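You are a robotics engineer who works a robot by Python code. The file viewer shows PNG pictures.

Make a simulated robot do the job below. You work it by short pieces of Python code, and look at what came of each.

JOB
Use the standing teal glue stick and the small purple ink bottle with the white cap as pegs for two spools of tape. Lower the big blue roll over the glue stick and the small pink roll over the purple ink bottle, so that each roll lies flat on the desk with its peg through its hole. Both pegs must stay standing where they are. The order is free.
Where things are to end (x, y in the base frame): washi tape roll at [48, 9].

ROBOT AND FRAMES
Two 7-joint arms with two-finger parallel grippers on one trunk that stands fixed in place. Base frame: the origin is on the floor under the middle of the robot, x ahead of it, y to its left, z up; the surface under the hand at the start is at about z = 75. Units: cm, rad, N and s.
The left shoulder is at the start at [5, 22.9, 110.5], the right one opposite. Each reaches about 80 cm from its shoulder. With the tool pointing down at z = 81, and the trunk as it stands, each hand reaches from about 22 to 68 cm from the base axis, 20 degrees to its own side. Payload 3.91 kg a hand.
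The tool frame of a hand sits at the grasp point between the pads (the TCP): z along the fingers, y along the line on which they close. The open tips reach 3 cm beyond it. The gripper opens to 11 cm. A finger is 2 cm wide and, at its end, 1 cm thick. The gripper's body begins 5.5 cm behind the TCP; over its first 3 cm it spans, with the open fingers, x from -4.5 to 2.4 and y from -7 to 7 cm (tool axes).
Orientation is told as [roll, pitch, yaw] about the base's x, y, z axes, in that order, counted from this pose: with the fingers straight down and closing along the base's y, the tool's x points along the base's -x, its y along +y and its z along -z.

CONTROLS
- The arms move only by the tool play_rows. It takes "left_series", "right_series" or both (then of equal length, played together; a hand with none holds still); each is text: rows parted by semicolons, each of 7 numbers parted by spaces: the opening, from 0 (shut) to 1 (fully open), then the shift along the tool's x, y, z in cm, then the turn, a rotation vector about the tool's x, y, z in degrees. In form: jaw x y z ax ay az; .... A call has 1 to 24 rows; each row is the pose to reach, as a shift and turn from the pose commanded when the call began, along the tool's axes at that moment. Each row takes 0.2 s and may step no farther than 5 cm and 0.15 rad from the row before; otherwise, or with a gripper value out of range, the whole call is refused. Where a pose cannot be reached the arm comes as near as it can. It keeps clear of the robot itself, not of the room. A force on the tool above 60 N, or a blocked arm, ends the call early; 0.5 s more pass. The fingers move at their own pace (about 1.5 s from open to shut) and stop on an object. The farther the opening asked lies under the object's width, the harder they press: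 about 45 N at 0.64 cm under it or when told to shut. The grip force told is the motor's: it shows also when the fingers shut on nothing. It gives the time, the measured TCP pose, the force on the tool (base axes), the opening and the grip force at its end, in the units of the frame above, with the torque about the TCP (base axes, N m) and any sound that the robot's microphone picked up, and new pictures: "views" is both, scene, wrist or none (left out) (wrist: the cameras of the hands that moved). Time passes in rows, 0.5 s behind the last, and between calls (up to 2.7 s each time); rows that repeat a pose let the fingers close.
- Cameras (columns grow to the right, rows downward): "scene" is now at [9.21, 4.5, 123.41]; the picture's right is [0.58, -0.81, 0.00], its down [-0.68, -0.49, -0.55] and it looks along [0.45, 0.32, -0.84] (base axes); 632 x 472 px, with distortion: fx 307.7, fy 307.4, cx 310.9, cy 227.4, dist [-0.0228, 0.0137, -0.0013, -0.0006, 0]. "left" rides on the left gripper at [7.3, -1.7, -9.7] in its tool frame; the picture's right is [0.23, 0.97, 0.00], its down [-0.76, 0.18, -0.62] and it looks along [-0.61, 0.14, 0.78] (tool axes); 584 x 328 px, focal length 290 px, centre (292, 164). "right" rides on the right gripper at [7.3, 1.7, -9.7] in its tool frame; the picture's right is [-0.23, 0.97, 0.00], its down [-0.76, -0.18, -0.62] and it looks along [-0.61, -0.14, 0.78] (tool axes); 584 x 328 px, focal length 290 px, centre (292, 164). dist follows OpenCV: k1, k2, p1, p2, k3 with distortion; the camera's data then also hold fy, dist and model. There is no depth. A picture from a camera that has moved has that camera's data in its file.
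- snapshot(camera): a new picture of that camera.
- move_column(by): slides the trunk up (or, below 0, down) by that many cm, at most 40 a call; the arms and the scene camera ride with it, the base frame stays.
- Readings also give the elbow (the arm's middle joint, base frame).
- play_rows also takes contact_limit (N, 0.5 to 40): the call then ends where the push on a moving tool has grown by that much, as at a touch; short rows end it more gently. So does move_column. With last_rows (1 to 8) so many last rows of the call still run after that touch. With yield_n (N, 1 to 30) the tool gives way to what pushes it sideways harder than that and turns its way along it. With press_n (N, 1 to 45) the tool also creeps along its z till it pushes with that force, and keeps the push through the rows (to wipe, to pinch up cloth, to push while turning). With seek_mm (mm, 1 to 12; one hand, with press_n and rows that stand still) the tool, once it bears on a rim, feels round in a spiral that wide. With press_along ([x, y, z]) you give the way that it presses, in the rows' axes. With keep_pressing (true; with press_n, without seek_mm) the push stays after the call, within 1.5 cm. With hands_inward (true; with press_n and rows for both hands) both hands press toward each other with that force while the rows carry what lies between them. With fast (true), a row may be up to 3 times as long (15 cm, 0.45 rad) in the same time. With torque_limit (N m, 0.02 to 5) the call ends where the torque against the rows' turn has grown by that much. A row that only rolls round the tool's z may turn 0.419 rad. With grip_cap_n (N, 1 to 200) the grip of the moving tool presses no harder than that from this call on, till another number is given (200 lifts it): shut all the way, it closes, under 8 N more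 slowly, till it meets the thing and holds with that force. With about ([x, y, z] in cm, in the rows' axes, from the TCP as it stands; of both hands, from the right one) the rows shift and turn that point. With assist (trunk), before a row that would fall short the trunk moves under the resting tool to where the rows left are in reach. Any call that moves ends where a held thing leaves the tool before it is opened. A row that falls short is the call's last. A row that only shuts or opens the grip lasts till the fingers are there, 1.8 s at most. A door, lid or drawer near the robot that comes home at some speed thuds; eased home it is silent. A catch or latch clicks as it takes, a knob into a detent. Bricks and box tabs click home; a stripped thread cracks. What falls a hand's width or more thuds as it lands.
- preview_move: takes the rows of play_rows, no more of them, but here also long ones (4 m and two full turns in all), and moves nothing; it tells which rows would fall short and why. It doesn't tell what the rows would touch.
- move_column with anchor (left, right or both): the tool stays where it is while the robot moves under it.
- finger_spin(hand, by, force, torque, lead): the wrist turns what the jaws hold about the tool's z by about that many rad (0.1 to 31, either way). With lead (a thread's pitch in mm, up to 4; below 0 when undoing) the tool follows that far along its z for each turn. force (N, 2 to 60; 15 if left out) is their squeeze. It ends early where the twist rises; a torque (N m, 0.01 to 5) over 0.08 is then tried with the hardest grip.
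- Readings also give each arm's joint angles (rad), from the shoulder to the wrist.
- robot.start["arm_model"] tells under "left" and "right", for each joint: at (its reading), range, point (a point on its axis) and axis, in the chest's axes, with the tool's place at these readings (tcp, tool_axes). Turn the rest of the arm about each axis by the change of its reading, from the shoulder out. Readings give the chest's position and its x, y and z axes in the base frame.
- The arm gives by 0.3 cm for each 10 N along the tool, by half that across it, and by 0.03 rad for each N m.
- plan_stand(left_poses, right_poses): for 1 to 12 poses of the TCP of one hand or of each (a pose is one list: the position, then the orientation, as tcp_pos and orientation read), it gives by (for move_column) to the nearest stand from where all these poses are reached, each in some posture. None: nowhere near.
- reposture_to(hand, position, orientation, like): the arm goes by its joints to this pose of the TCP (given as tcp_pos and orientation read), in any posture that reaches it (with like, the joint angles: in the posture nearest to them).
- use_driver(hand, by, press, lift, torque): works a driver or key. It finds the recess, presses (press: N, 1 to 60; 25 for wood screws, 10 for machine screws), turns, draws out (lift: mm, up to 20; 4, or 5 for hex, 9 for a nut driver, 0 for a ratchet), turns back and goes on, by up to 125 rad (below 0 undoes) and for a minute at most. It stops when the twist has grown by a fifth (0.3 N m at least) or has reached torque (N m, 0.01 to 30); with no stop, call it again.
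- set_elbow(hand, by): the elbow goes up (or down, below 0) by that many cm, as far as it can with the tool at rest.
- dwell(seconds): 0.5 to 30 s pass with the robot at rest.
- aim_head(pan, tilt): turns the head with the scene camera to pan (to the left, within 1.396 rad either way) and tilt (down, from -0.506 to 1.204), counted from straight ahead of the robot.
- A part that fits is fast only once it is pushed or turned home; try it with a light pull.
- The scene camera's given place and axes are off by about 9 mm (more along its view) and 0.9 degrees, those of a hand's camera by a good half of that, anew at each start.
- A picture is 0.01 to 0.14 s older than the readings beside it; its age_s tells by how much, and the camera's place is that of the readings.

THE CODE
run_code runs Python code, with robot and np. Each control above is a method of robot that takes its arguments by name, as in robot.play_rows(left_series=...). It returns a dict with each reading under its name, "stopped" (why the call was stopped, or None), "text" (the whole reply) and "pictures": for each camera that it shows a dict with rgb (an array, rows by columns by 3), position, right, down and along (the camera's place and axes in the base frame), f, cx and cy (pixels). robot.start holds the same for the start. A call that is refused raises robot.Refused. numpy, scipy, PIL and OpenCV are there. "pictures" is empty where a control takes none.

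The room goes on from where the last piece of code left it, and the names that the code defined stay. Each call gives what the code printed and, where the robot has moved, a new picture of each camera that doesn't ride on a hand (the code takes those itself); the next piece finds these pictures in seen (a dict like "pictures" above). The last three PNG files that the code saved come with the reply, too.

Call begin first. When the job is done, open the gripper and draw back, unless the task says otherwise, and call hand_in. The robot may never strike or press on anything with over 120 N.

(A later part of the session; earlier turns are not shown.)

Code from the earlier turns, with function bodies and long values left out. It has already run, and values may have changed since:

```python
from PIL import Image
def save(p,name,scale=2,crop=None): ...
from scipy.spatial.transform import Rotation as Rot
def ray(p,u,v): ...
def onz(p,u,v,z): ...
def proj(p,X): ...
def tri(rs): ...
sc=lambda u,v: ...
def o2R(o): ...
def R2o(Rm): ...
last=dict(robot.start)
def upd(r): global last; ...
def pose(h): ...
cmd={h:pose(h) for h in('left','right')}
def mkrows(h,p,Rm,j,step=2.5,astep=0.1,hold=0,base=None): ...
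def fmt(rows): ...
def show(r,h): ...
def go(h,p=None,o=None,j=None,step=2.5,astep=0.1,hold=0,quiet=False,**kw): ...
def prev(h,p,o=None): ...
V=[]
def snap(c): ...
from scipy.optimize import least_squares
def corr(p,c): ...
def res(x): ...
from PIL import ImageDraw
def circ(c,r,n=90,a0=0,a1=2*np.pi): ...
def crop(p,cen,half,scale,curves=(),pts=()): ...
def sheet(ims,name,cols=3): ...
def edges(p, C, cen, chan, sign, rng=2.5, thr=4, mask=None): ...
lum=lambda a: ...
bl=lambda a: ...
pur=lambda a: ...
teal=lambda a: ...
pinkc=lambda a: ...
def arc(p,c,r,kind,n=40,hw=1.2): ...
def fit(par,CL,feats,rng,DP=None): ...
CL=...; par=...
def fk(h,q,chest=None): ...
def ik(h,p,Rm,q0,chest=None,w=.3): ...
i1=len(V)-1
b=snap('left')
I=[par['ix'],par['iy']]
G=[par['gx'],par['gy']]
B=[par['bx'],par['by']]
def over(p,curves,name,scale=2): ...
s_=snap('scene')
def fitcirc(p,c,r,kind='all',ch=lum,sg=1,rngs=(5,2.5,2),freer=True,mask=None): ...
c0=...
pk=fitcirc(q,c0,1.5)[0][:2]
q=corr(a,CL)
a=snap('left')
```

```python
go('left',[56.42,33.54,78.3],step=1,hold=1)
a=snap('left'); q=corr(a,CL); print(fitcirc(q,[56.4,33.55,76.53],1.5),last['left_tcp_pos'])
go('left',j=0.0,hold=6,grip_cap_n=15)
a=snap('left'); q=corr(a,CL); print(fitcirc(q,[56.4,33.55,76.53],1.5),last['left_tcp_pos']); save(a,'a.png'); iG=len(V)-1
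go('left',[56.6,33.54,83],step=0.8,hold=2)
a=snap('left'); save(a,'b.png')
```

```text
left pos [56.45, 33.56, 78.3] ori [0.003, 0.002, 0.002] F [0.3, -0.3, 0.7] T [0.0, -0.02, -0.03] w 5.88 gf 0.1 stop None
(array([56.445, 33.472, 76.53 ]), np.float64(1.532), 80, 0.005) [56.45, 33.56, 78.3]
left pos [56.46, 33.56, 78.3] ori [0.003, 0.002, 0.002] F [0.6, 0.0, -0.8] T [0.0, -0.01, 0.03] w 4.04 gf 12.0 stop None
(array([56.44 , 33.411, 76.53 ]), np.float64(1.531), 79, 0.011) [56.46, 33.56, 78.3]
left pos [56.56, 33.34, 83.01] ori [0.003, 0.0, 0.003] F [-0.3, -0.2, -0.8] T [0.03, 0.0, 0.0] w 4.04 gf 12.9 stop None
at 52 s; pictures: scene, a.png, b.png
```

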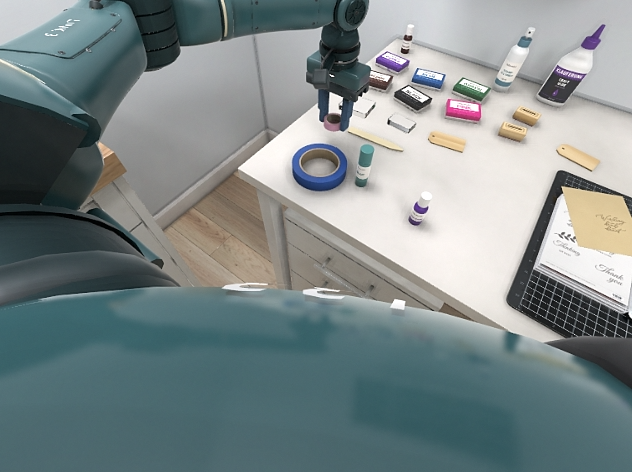

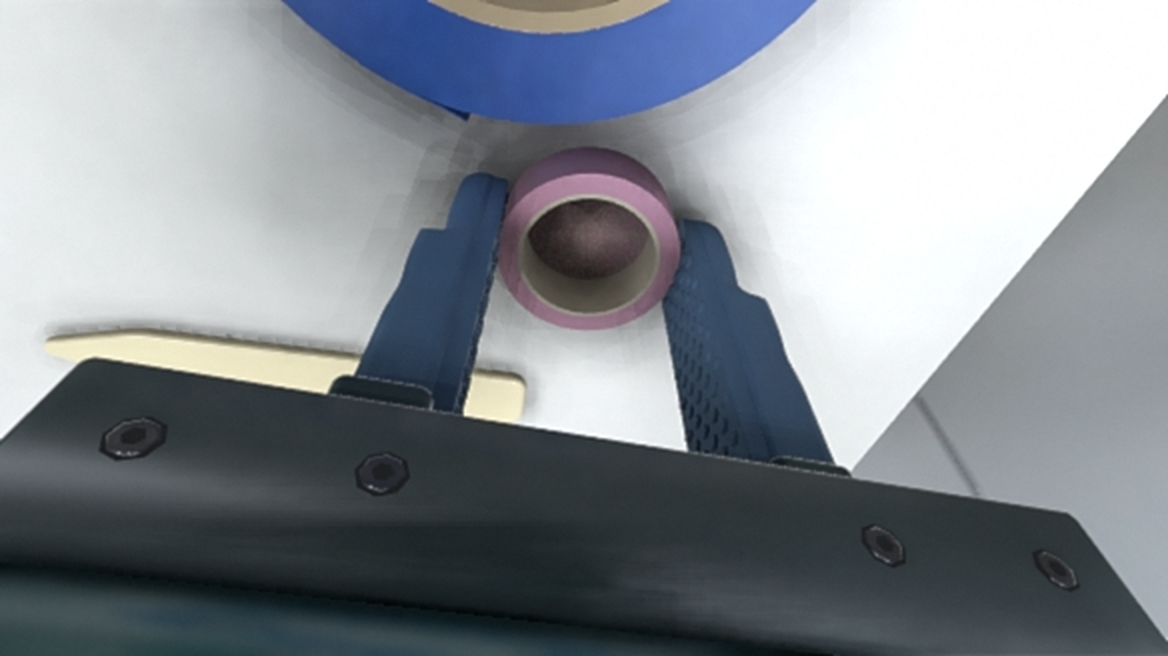

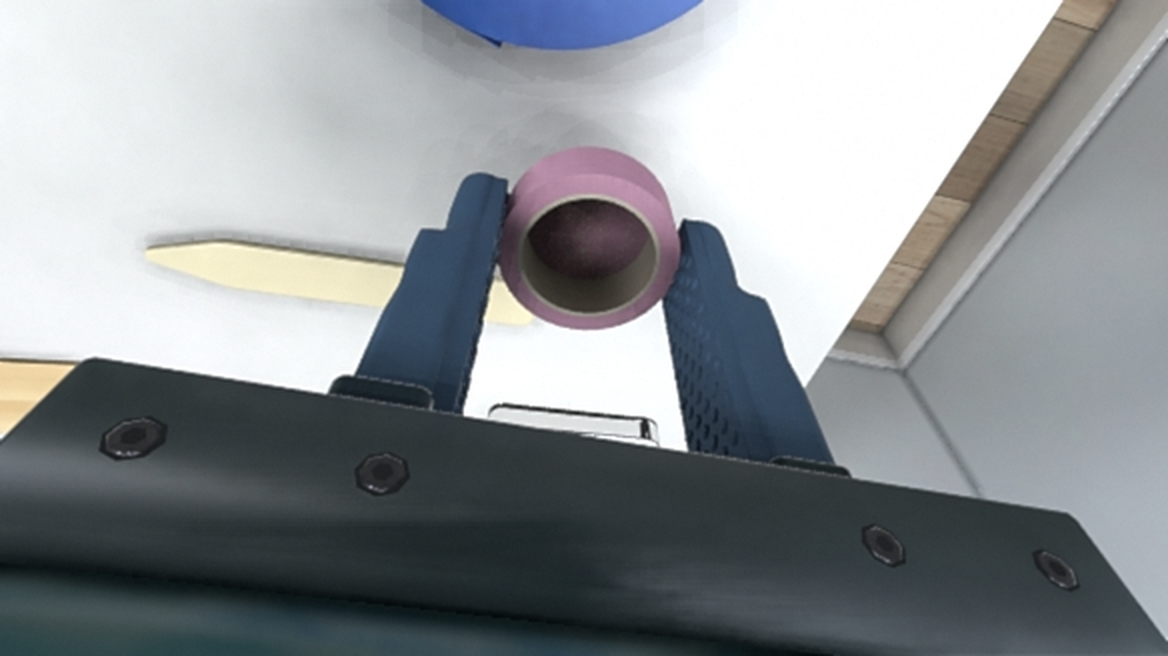

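```python
go('left',[56.6,33.5,92],step=1.5,hold=1)
go('left',[48,15,93],step=1.5,hold=3)
a=snap('left'); save(a,'a.png')
s_=snap('scene'); uv=proj(s_,np.array(last['left_tcp_pos'])+[0,0,-2])[0]
crop(s_,uv,50,8).save('b.png')
crop(a,(295,120),60,7).save('c.png')
```

```text
left pos [56.41, 33.53, 91.93] ori [0.003, 0.002, 0.003] F [-0.2, 0.0, -0.6] T [-0.01, 0.02, 0.01] w 4.04 gf 12.7 stop None
left pos [47.88, 15.02, 93.1] ori [0.003, 0.002, 0.003] F [0.2, 0.6, -1.0] T [0.03, 0.03, -0.03] w 4.04 gf 12.2 stop None
at 58 s; pictures: scene, a.png, b.png, c.png
```

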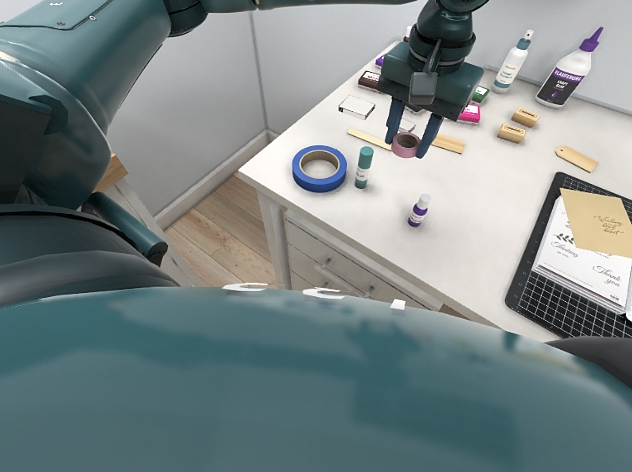

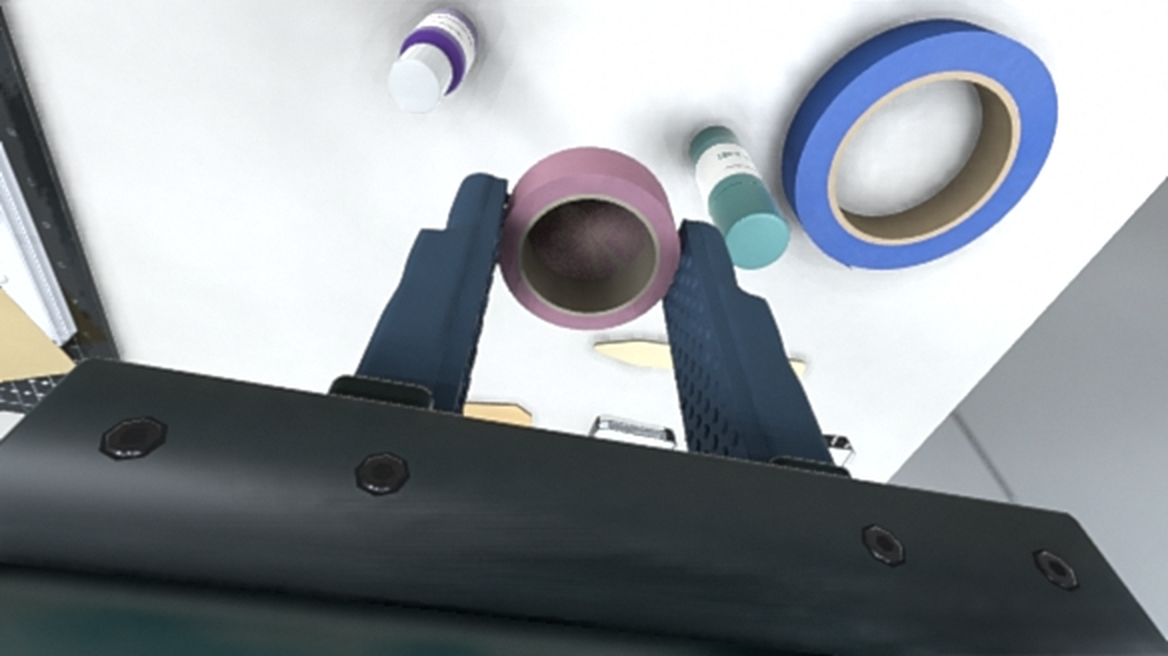

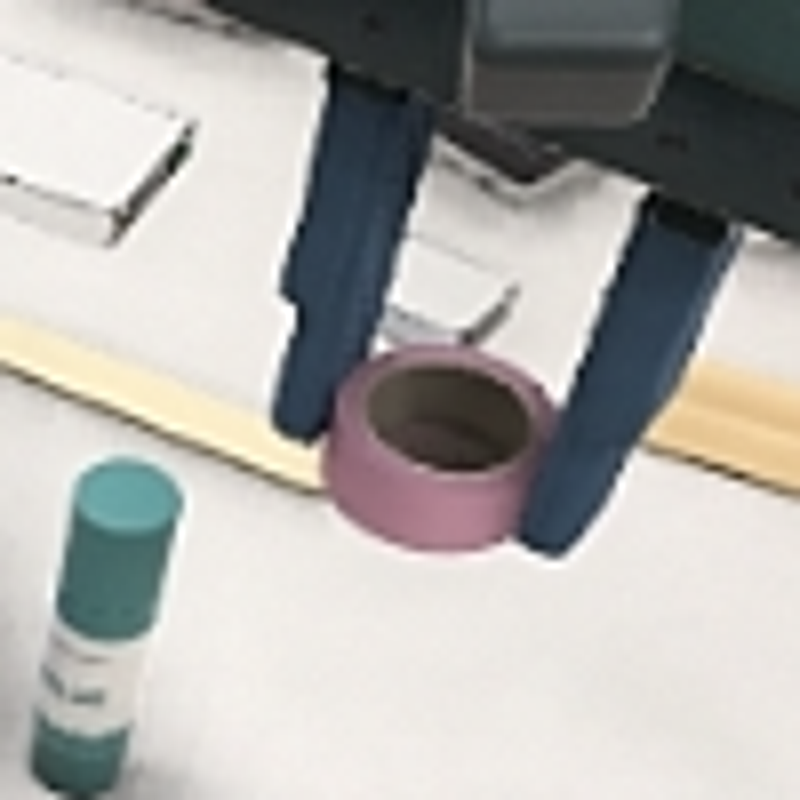

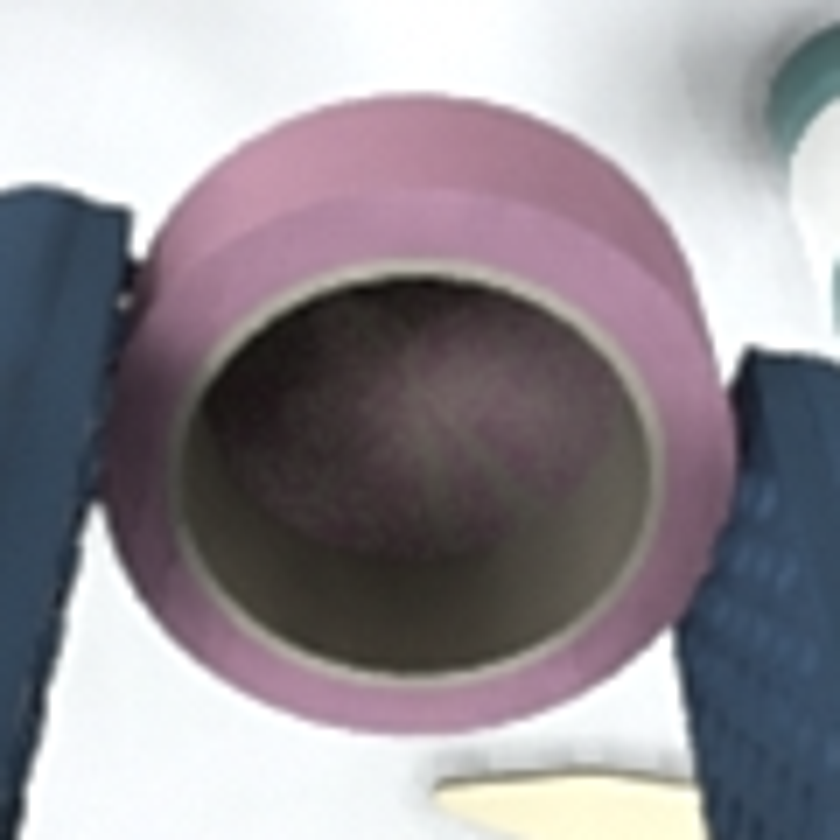

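```python
def intool(p,X): return p['tR'].T@(np.array(X)-p['tp'])
def held(a):
    q=corr(a,CL); c=a['tp']+a['tR']@np.array([0,0,1.77])
    f=fitcirc(q,c,1.52); return f,intool(a,f[0]).round(3)
def inkmeas(a,kinds=('idz','il1','iz')):
    q=corr(a,CL); out={}
    for k,r,sg in (('idz',1.19,1),('il1',1.19,1),('iz',.89,-1)):
        if k not in kinds: continue
        try: out[k]=fitcirc(q,[*I,par[k]],r,'near',lum,sg,(4,2.5,2),False)
        except Exception as e: out[k]=None
    return out
print(held(a))
go('left',[47.9,9.05,91],step=1.2,hold=3)
a=snap('left'); print(held(a)); print(inkmeas(a)); q=corr(a,CL)
over(q,[circ([*I,par['idz']],1.19,30),circ([*I,par['il1']],1.19,30),circ([*I,par['iz']],.89,30)],'a.png')
go('left',[47.9,9.05,87],step=.7,hold=3)
a=snap('left'); print(held(a)); print(inkmeas(a)); q=corr(a,CL)
crop(q,(295,90),85,6,[circ([*I,par['idz']],1.19,30),circ([*I,par['il1']],1.19,30),circ([*I,par['iz']],.89,30)]).save('b.png')
```

```text
((array([47.724, 15.029, 91.33 ]), np.float64(1.53), 80, 0.007), array([0.152, 0.004, 1.77 ]))
left pos [47.64, 9.1, 91.05] ori [0.003, 0.002, 0.003] F [-0.1, -0.4, 0.0] T [-0.03, -0.01, -0.02] w 4.04 gf 12.3 stop None
((array([47.592,  8.981, 89.28 ]), np.float64(1.526), 80, 0.007), array([ 0.045, -0.124,  1.77 ]))
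{'idz': (array([47.883,  8.891, 75.052]), np.float64(1.19), 39, 0.021), 'il1': (array([47.886,  8.891, 78.586]), np.float64(1.19), 40, 0.011), 'iz': (array([47.897,  8.813, 82.076]), np.float64(0.89), 23, 0.02)}
left pos [47.86, 9.03, 86.98] ori [0.003, 0.002, 0.003] F [-0.8, 1.2, -0.2] T [0.01, 0.0, 0.0] w 4.04 gf 12.0 stop None
((array([47.913,  8.89 , 85.21 ]), np.float64(1.549), 80, 0.012), array([-0.056, -0.145,  1.769]))
{'idz': (array([48.057,  8.815, 75.052]), np.float64(1.19), 40, 0.021), 'il1': (array([48.055,  8.815, 78.586]), np.float64(1.19), 40, 0.009), 'iz': (array([47.953,  9.357, 82.076]), np.float64(0.89), 21, 0.033)}
at 61 s; pictures: scene, a.png, b.png
```

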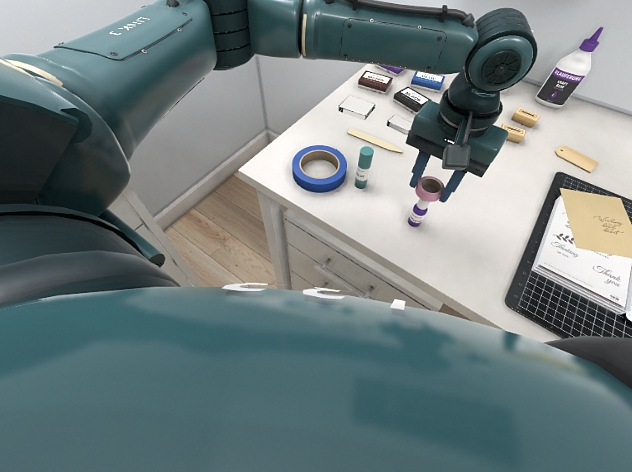

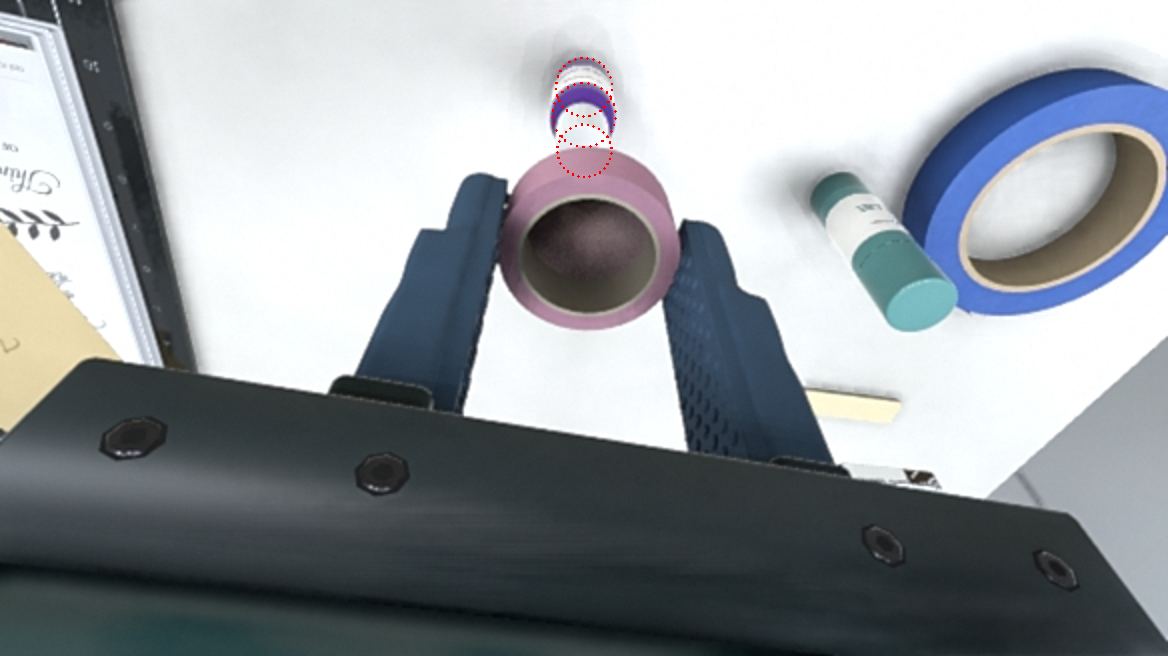

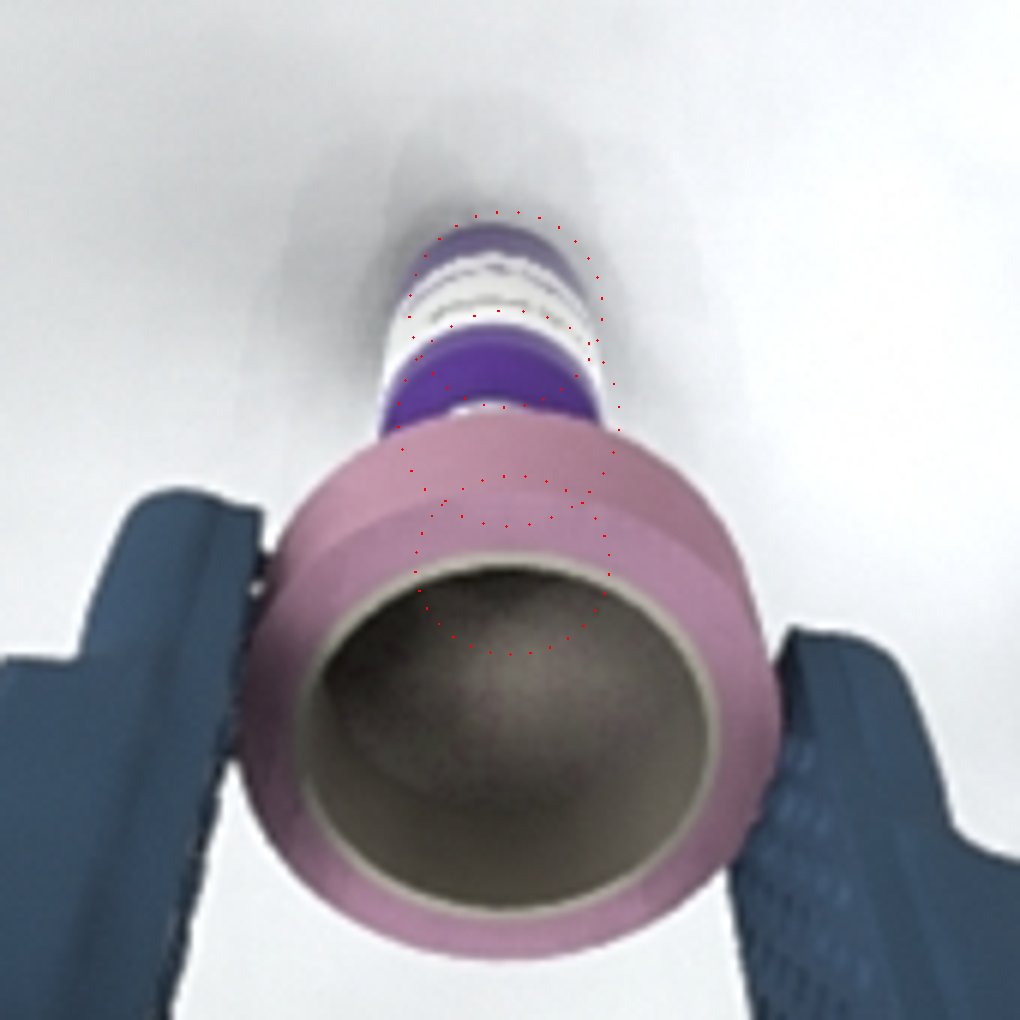

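```python
def mount(c):
    ps=[p for p in V if p['cam']==c]
    pos=np.array([intool(p,p['position']) for p in ps]); Rs=Rot.from_matrix([p['tR'].T@np.stack([p['right'],p['down'],p['along']],1) for p in ps])
    print(c,len(ps),pos.mean(0).round(3),pos.std(0).round(3),(Rs*Rs.mean().inv()).magnitude().std())
    return pos.mean(0),Rs.mean().as_matrix()
ML=mount('left')
def rigid(a):
    q=dict(a); q['position']=a['tp']+a['tR']@ML[0]; q['right'],q['down'],q['along']=(a['tR']@ML[1]).T; return q
for a in V[-3:]:
    b=rigid(a); print(a['tp'],held(b),inkmeas(b,('idz','il1')))
Rr=Rot.from_euler('x',0.75).as_matrix()@o2R([0,0,np.pi/2])
print(R2o(Rr),Rr.round(2))
prev('right',[47,-12,100],Rr); prev('right',[47,-9,88],Rr)
```

```text
left 21 [ 7.3   -1.737 -9.741] [0.076 0.105 0.064] 0.0007676721984728848
Traceback (most recent call last):
  File "code20", line 11, in <module>
    b=rigid(a); print(a['tp'],held(b),inkmeas(b,('idz','il1')))
  File "code20", line 9, in rigid
    q=dict(a); q['position']=a['tp']+a['tR']@ML[0]; q['right'],q['down'],q['along']=(a['tR']@ML[1]).T; return q
                             ~^^^^^^
KeyError: 'tp'
at 61 s; pictures: none, as the robot has not moved
```

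```python
for a in V[-2:]:
    b=rigid(a); print(a['tp'],held(b),inkmeas(b,('idz','il1')))
Rr=Rot.from_euler('x',0.75).as_matrix()@o2R([0,0,np.pi/2])
print(R2o(Rr),Rr.round(2))
prev('right',[47,-12,100],Rr); prev('right',[47,-9,88],Rr)
for yaw,til in ((np.pi/2,.75),(np.pi/2,.55),(1.2,.6)):
    Rt=Rot.from_euler('z',yaw).as_matrix()@o2R([0,-til,0])
    q,e=ik('right',np.array([47,-9,88.]),Rt,last['right_joint angles']); print(R2o(Rt).round(2),q.round(2),e,fk('right',q)[2].round(0).tolist())
```

```text
[47.64  9.1  91.05] ((array([47.63 ,  9.051, 89.28 ]), np.float64(1.538), 80, 0.007), array([ 0.007, -0.054,  1.77 ])) {'idz': (array([47.874,  8.946, 75.052]), np.float64(1.19), 39, 0.02), 'il1': (array([47.883,  8.949, 78.586]), np.float64(1.19), 40, 0.01)}
[47.86  9.03 86.98] ((array([47.851,  8.984, 85.21 ]), np.float64(1.537), 80, 0.012), array([ 0.006, -0.051,  1.77 ])) {'idz': (array([48.014,  8.91 , 75.052]), np.float64(1.19), 40, 0.02), 'il1': (array([48.011,  8.912, 78.586]), np.float64(1.19), 40, 0.01)}
[ 2.22044605e-16 -7.50000000e-01  1.57079633e+00] [[-0.   -1.    0.  ]
 [-0.73  0.    0.68]
 [-0.68  0.   -0.73]]
right hand would fall short: row 8, 9, 10, 11, 12, 13 (row 8: joint 7 at its end (1 is at the shoulder); short by 0.4 cm and 0.052 rad; another posture of the arm reaches the last pose; with assist the robot looks for a place from which the rows are in reach)
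right hand would fall short: row 8, 9, 10, 11, 12, 13 (row 8: joint 7 at its end (1 is at the shoulder); short by 0.7 cm and 0.052 rad; another posture of the arm reaches the last pose; with assist the robot looks for a place from which the rows are in reach)
[-0.   -0.75  1.57] [ 1.99  0.5  -2.57  1.72 -2.86 -0.47 -1.96] 3.951584539221475 [[5.0, -16.0, 110.0], [5.0, -23.0, 110.0], [12.0, -27.0, 114.0], [31.0, -37.0, 120.0], [37.0, -32.0, 114.0], [46.0, -21.0, 100.0], [47.0, -17.0, 96.0]]
[-0.   -0.55  1.57] [ 2.11  0.44 -2.57  2.03 -1.75  0.15 -3.  ] 8.626965436675837 [[5.0, -16.0, 110.0], [5.0, -23.0, 110.0], [12.0, -27.0, 115.0], [30.0, -35.0, 124.0], [34.0, -29.0, 117.0], [39.0, -17.0, 102.0], [40.0, -14.0, 97.0]]
[ 0.  -0.6  1.2] [ 2.01  0.61 -2.38  1.98 -1.57  0.35 -3.  ] 2.6283296848211686 [[5.0, -16.0, 110.0], [5.0, -23.0, 110.0], [12.0, -28.0, 114.0], [29.0, -40.0, 120.0], [34.0, -33.0, 115.0], [41.0, -18.0, 103.0], [42.0, -15.0, 99.0]]
at 61 s; pictures: scene
```

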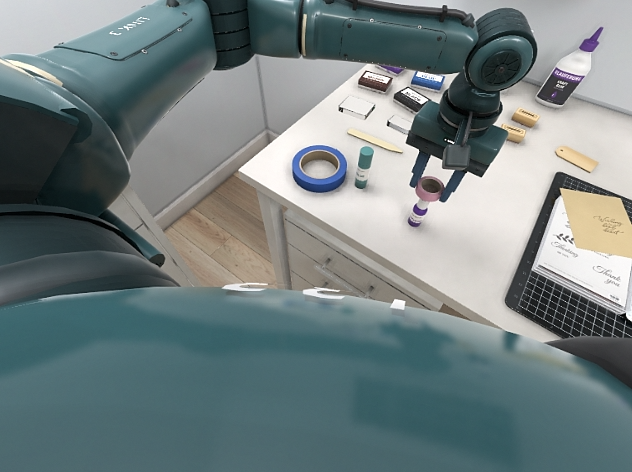

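```python
prev('right',[46,-12,93],[1.0,0,0]); prev('right',[46,-12,93],[1.0,0,0.2])
Rt=o2R([1.0,0,0]); q,e=ik('right',np.array([46,-12,93.]),Rt,last['right_joint angles'],w=.05); print(q.round(2),e,fk('right',q)[2].round(0).tolist())
save(snap('right'),'a.png')
```

```text
every row is in reach
every row is in reach
[ 0.79  0.81 -0.73  1.76 -1.26  1.22 -2.51] 5.9487460050594043e-05 [[5.0, -16.0, 110.0], [5.0, -23.0, 110.0], [10.0, -30.0, 106.0], [22.0, -44.0, 96.0], [31.0, -40.0, 98.0], [46.0, -28.0, 103.0], [46.0, -23.0, 100.0]]
at 61 s; pictures: scene, a.png
```

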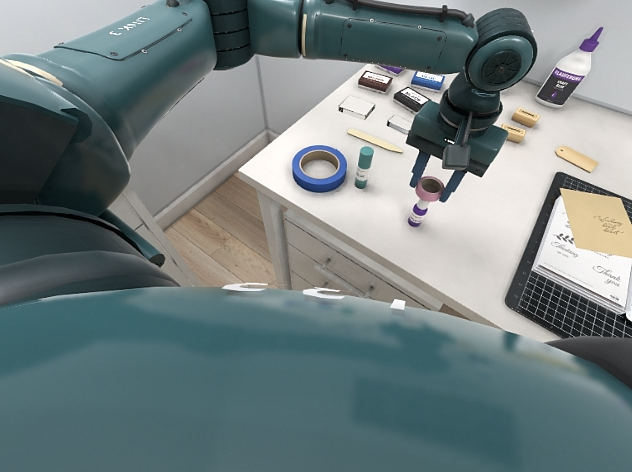

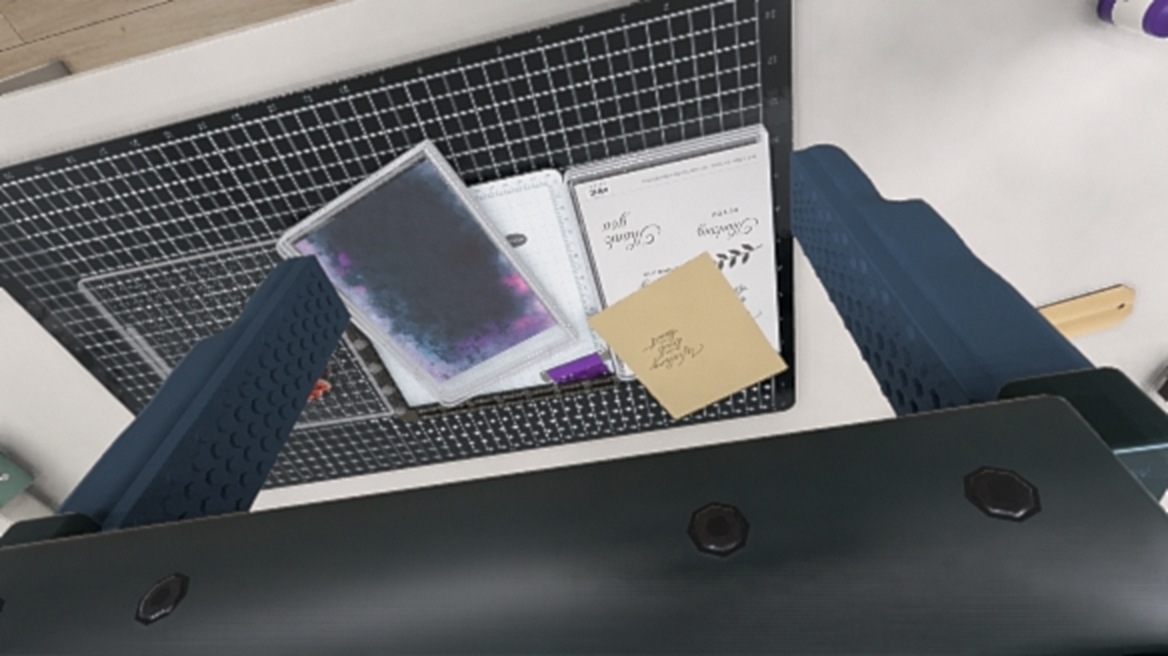

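```python
go('left',[47.95,9.0,90],step=1)
go('right',[45,-14,98],[1.05,0,0])
go('right',[45,-10,90],[1.05,0,0],step=1.5,hold=1); print(last['right_elbow'],last['right_joint angles'])
go('left',[47.98,9.0,86.3],step=.5,hold=3)
a=snap('left'); b=rigid(a); print(a['tp'],held(b),inkmeas(b,('idz','il1')))
rr=snap('right'); save(rr,'a.png')
crop(rr,proj(rr,[48,9,81])[0],65,7).save('b.png')
```

```text
left pos [47.78, 9.05, 90.07] ori [0.003, 0.002, 0.003] F [0.6, 0.6, -0.1] T [0.0, -0.01, -0.02] w 4.04 gf 12.6 stop None
right pos [44.99, -14.03, 98.17] ori [1.048, 0.004, -0.002] F [0.4, 0.2, 0.5] T [-0.02, -0.03, 0.0] w 11.0 gf 0.0 stop None
right pos [44.54, -10.01, 90.21] ori [1.048, 0.006, -0.002] F [-0.8, -0.9, 0.6] T [0.0, -0.01, 0.03] w 11.0 gf 0.1 stop None
[22.84, -47.14, 101.26] [1.087, 0.948, -1.278, 1.794, -0.96, 0.864, -2.697]
left pos [47.98, 8.95, 86.31] ori [0.003, 0.002, 0.003] F [0.6, -0.2, 0.5] T [-0.03, 0.02, 0.0] w 4.04 gf 13.1 stop None
[47.98  8.95 86.31] ((array([47.971,  8.904, 84.54 ]), np.float64(1.537), 79, 0.01), array([ 0.006, -0.051,  1.77 ])) {'idz': (array([48.129,  8.916, 75.052]), np.float64(1.19), 40, 0.013), 'il1': (array([48.131,  8.918, 78.586]), np.float64(1.19), 40, 0.007)}
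at 69 s; pictures: scene, a.png, b.png
```

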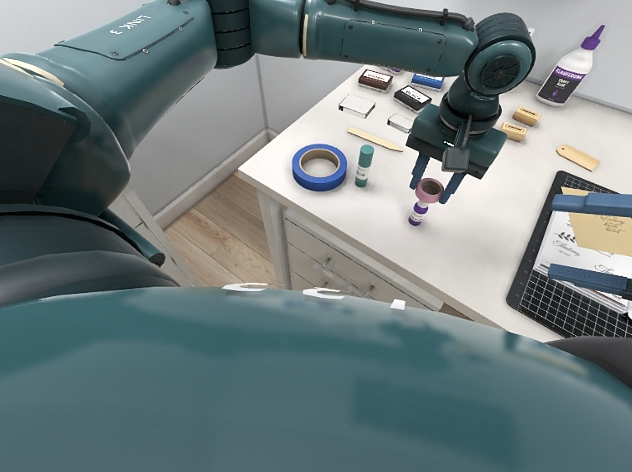

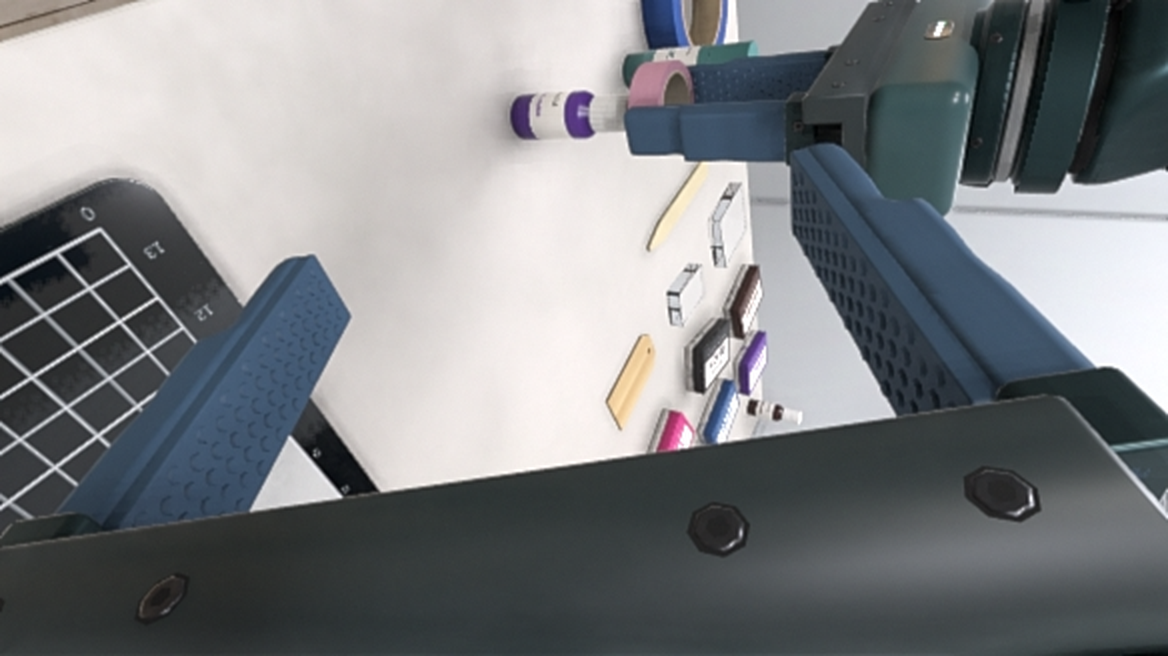

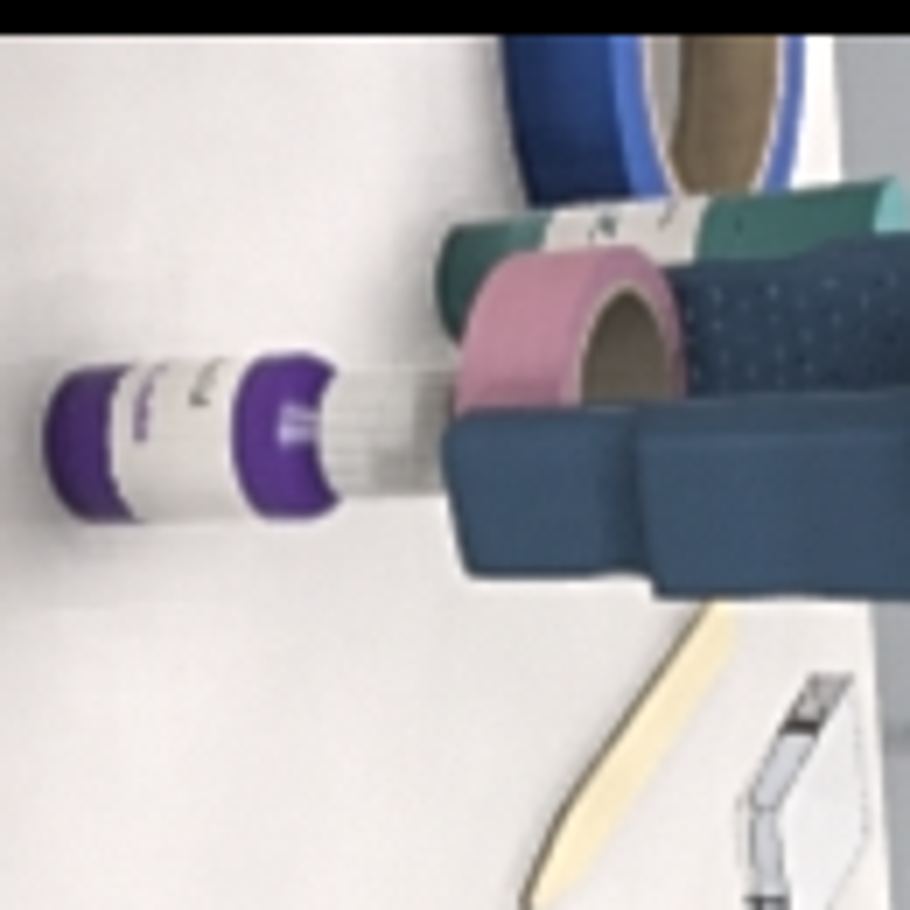

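```python
def side(rr,hint=None):
    # lateral offset of roll from bottle axis, seen from the right camera
    best=[]
    def sil(c,r,z0,z1,sgn,ch,sg,rg=4):
        d=np.array(c)-rr['position'][:2]; D=np.linalg.norm(d); d/=D; n=np.array([d[1],-d[0]])
        pt=np.array(c)+sgn*n*r*np.sqrt(1-(r/D)**2)-d*r*r/D
        C=np.array([[*pt,z] for z in np.linspace(z0,z1,8)])
        e=edges(rr,C,[*c,(z0+z1)/2],ch,sg,rg); ang=[]
        for u,v in e:
            o,dd=ray(rr,u,v); ang.append(np.arctan2(dd[0],dd[1]))
        return np.median(ang),D
    return sil
sil=side(rr)
for c in ([48,9],):
    print(proj(rr,[[48,9,79],[48,9,75.3]]))
go('left',[48.18,9.0,86.0],step=.3,hold=3)
a=snap('left'); b=rigid(a); print(a['tp'],held(b),inkmeas(b,('idz','il1')))
rr=snap('right')
def sidechk(rr,zr):
    sil=side(rr)
    # locate bottle from purple shoulder
    m=(rr['rgb'][...,2].astype(int)-rr['rgb'][...,1]>45)&(rr['rgb'][...,0]>rr['rgb'][...,1].astype(int)+15)&(rr['rgb'][...,2]>rr['rgb'][...,0].astype(int)+15)
    uv=proj(rr,[48,9,77.5])[0]; vv,uu=np.nonzero(m); k=np.hypot(uu-uv[0],vv-uv[1])<40
    o,d=ray(rr,uu[k].mean(),vv[k].mean()); c=(o+d*(9-o[1])/d[1])[:2]
    a1,D=sil(c,1.19,78.6,79.2,1,pur,-1); a2,_=sil(c,1.19,78.6,79.2,-1,pur,-1)
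    a3,_=sil(c,2.1,zr-.4,zr+.4,-1,pinkc,-1,5)
    ab=(a1+a2)/2; ar=a3+np.arcsin(2.1/D)
    print('bottle r',round((a1-a2)/2*D,2),'roll minus bottle (lateral, ~+x)',round((ar-ab)*D,2))
sidechk(rr,a['tp'][2]-2.5)
crop(rr,proj(rr,[48,9,81])[0],65,7).save('b.png')
```

```text
[[298.29919847  60.68490573]
 [270.98196632  61.59662517]]
left pos [48.27, 8.82, 85.92] ori [0.003, 0.002, 0.003] F [0.4, 0.0, 0.2] T [-0.01, -0.01, 0.03] w 4.04 gf 12.3 stop None
[48.27  8.82 85.92] ((array([48.261,  8.774, 84.15 ]), np.float64(1.537), 80, 0.011), array([ 0.006, -0.051,  1.77 ])) {'idz': (array([48.115,  8.825, 75.052]), np.float64(1.19), 40, 0.011), 'il1': (array([48.11 ,  8.829, 78.586]), np.float64(1.19), 40, 0.009)}
bottle r 1.1 roll minus bottle (lateral, ~+x) 0.09
at 70 s; pictures: scene, b.png
```

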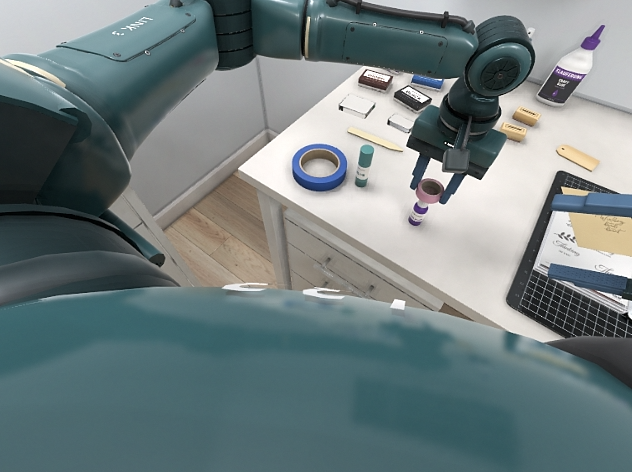

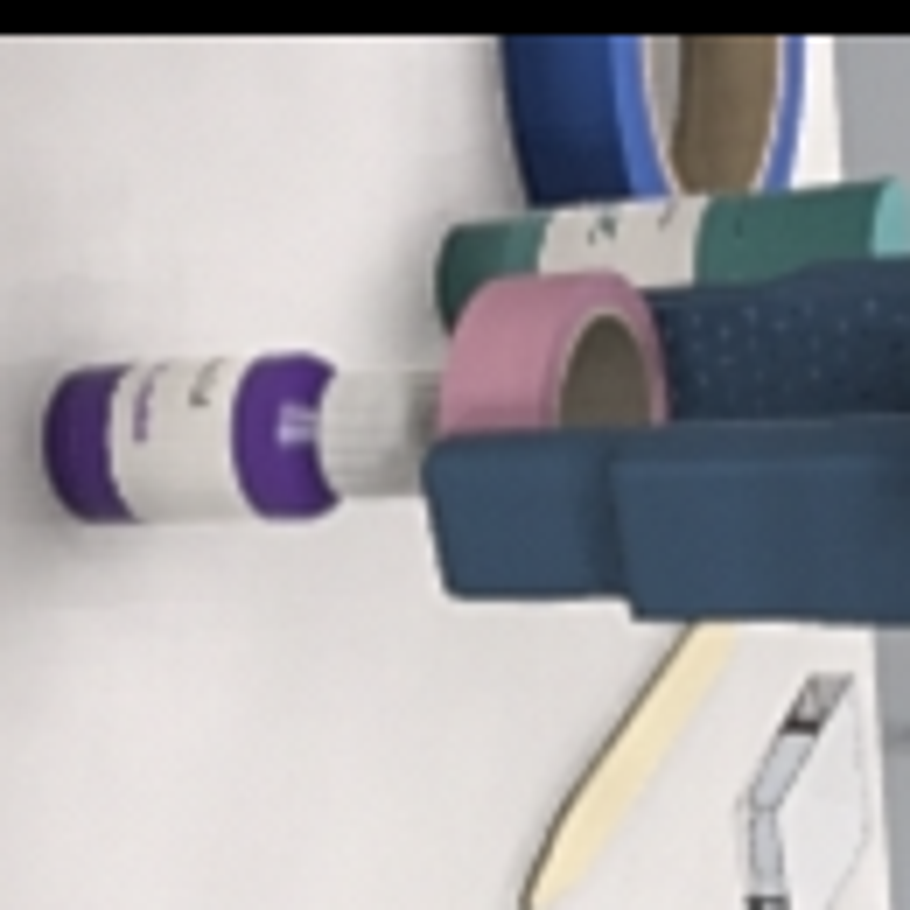

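```python
go('left',[48.08,9.03,85.8],step=.15,hold=2)
r=go('left',[48.08,9.03,84.55],step=.07,contact_limit=2)
a=snap('left'); b=rigid(a); print(a['tp'],held(b),inkmeas(b,('idz','il1')))
rr=snap('right'); sidechk(rr,a['tp'][2]-2.5)
crop(rr,proj(rr,[48,9,81])[0],65,7).save('b.png')
crop(a,(295,100),75,6).save('a.png')
```

```text
left pos [47.95, 9.0, 85.87] ori [0.003, 0.002, 0.003] F [-0.5, 0.3, -0.7] T [0.01, 0.01, 0.04] w 4.04 gf 12.6 stop None
left pos [47.92, 8.99, 84.53] ori [0.003, 0.002, 0.003] F [0.1, 0.9, -0.2] T [-0.01, 0.0, 0.0] w 4.04 gf 12.3 stop None
[47.92  8.99 84.53] ((array([47.911,  8.938, 82.76 ]), np.float64(1.538), 80, 0.007), array([ 0.006, -0.057,  1.77 ])) {'idz': (array([47.929,  8.854, 75.052]), np.float64(1.19), 40, 0.007), 'il1': (array([47.911,  8.847, 78.586]), np.float64(1.19), 28, 0.026)}
bottle r 1.1 roll minus bottle (lateral, ~+x) -0.17
at 75 s; pictures: scene, b.png, a.png
```

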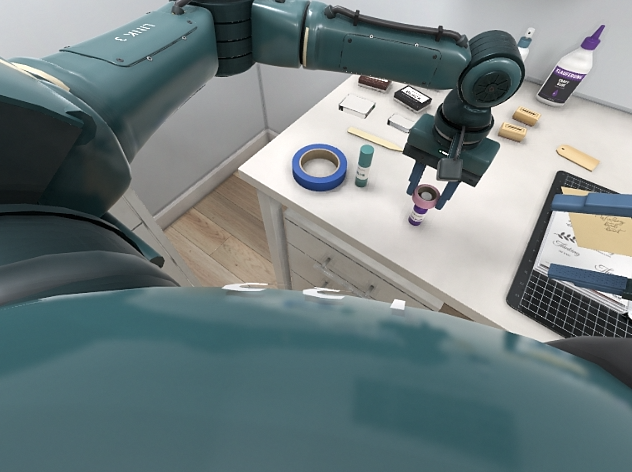

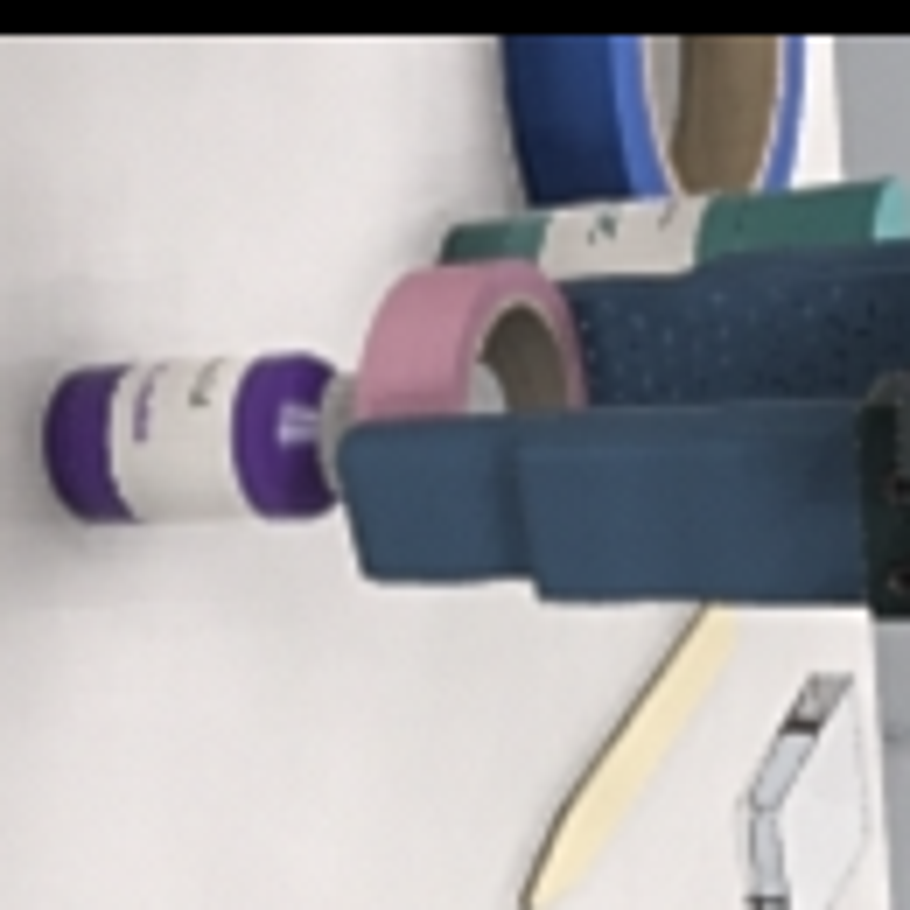

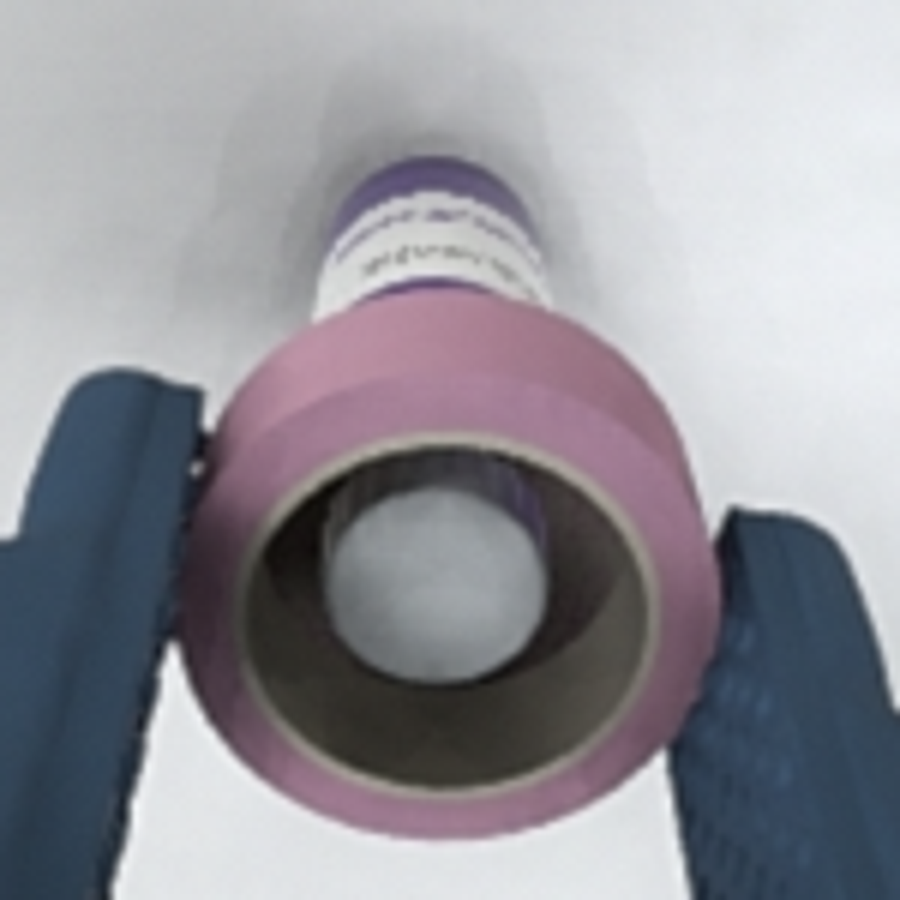

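```python
def chk(tag=''):
    global a,rr
    a=snap('left'); b=rigid(a); h=held(b); q=corr(b,CL)
    cap=fitcirc(q,[h[0][0][0],h[0][0][1],82.12],.9,'all',lum,-1,(5,2.5,2))
    base=inkmeas(b,('idz',))['idz']
    print('tcp',a['tp'],'roll',h[0][0],'cap',cap,'base',base[0] if base else None,'cap-roll',(cap[0]-h[0][0])[:2].round(2))
    rr=snap('right')
    try: sidechk(rr,a['tp'][2]-2.5)
    except Exception as e: print(e)
    crop(rr,proj(rr,[48,9,81])[0],65,7).save('b.png'); crop(a,(295,115),75,6).save('a.png')
r=go('left',[48.13,8.97,83.87],step=.07,contact_limit=2)
chk()
```

```text
left pos [48.04, 9.04, 83.77] ori [0.003, 0.002, 0.003] F [0.2, 0.6, 1.0] T [0.0, 0.0, -0.02] w 4.04 gf 12.8 stop None
tcp [48.04  9.04 83.77] roll [48.031  8.988 82.   ] cap (array([47.975,  8.94 , 82.12 ]), np.float64(0.882), 80, 0.008) base [47.986  8.935 75.052] cap-roll [-0.06 -0.05]
numpy/_core/fromnumeric.py:3860: RuntimeWarning: Mean of empty slice.
  return _methods._mean(a, axis=axis, dtype=dtype,
numpy/_core/_methods.py:144: RuntimeWarning: invalid value encountered in scalar divide
  ret = ret.dtype.type(ret / rcount)
bottle r nan roll minus bottle (lateral, ~+x) nan
at 77 s; pictures: scene, b.png, a.png
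```

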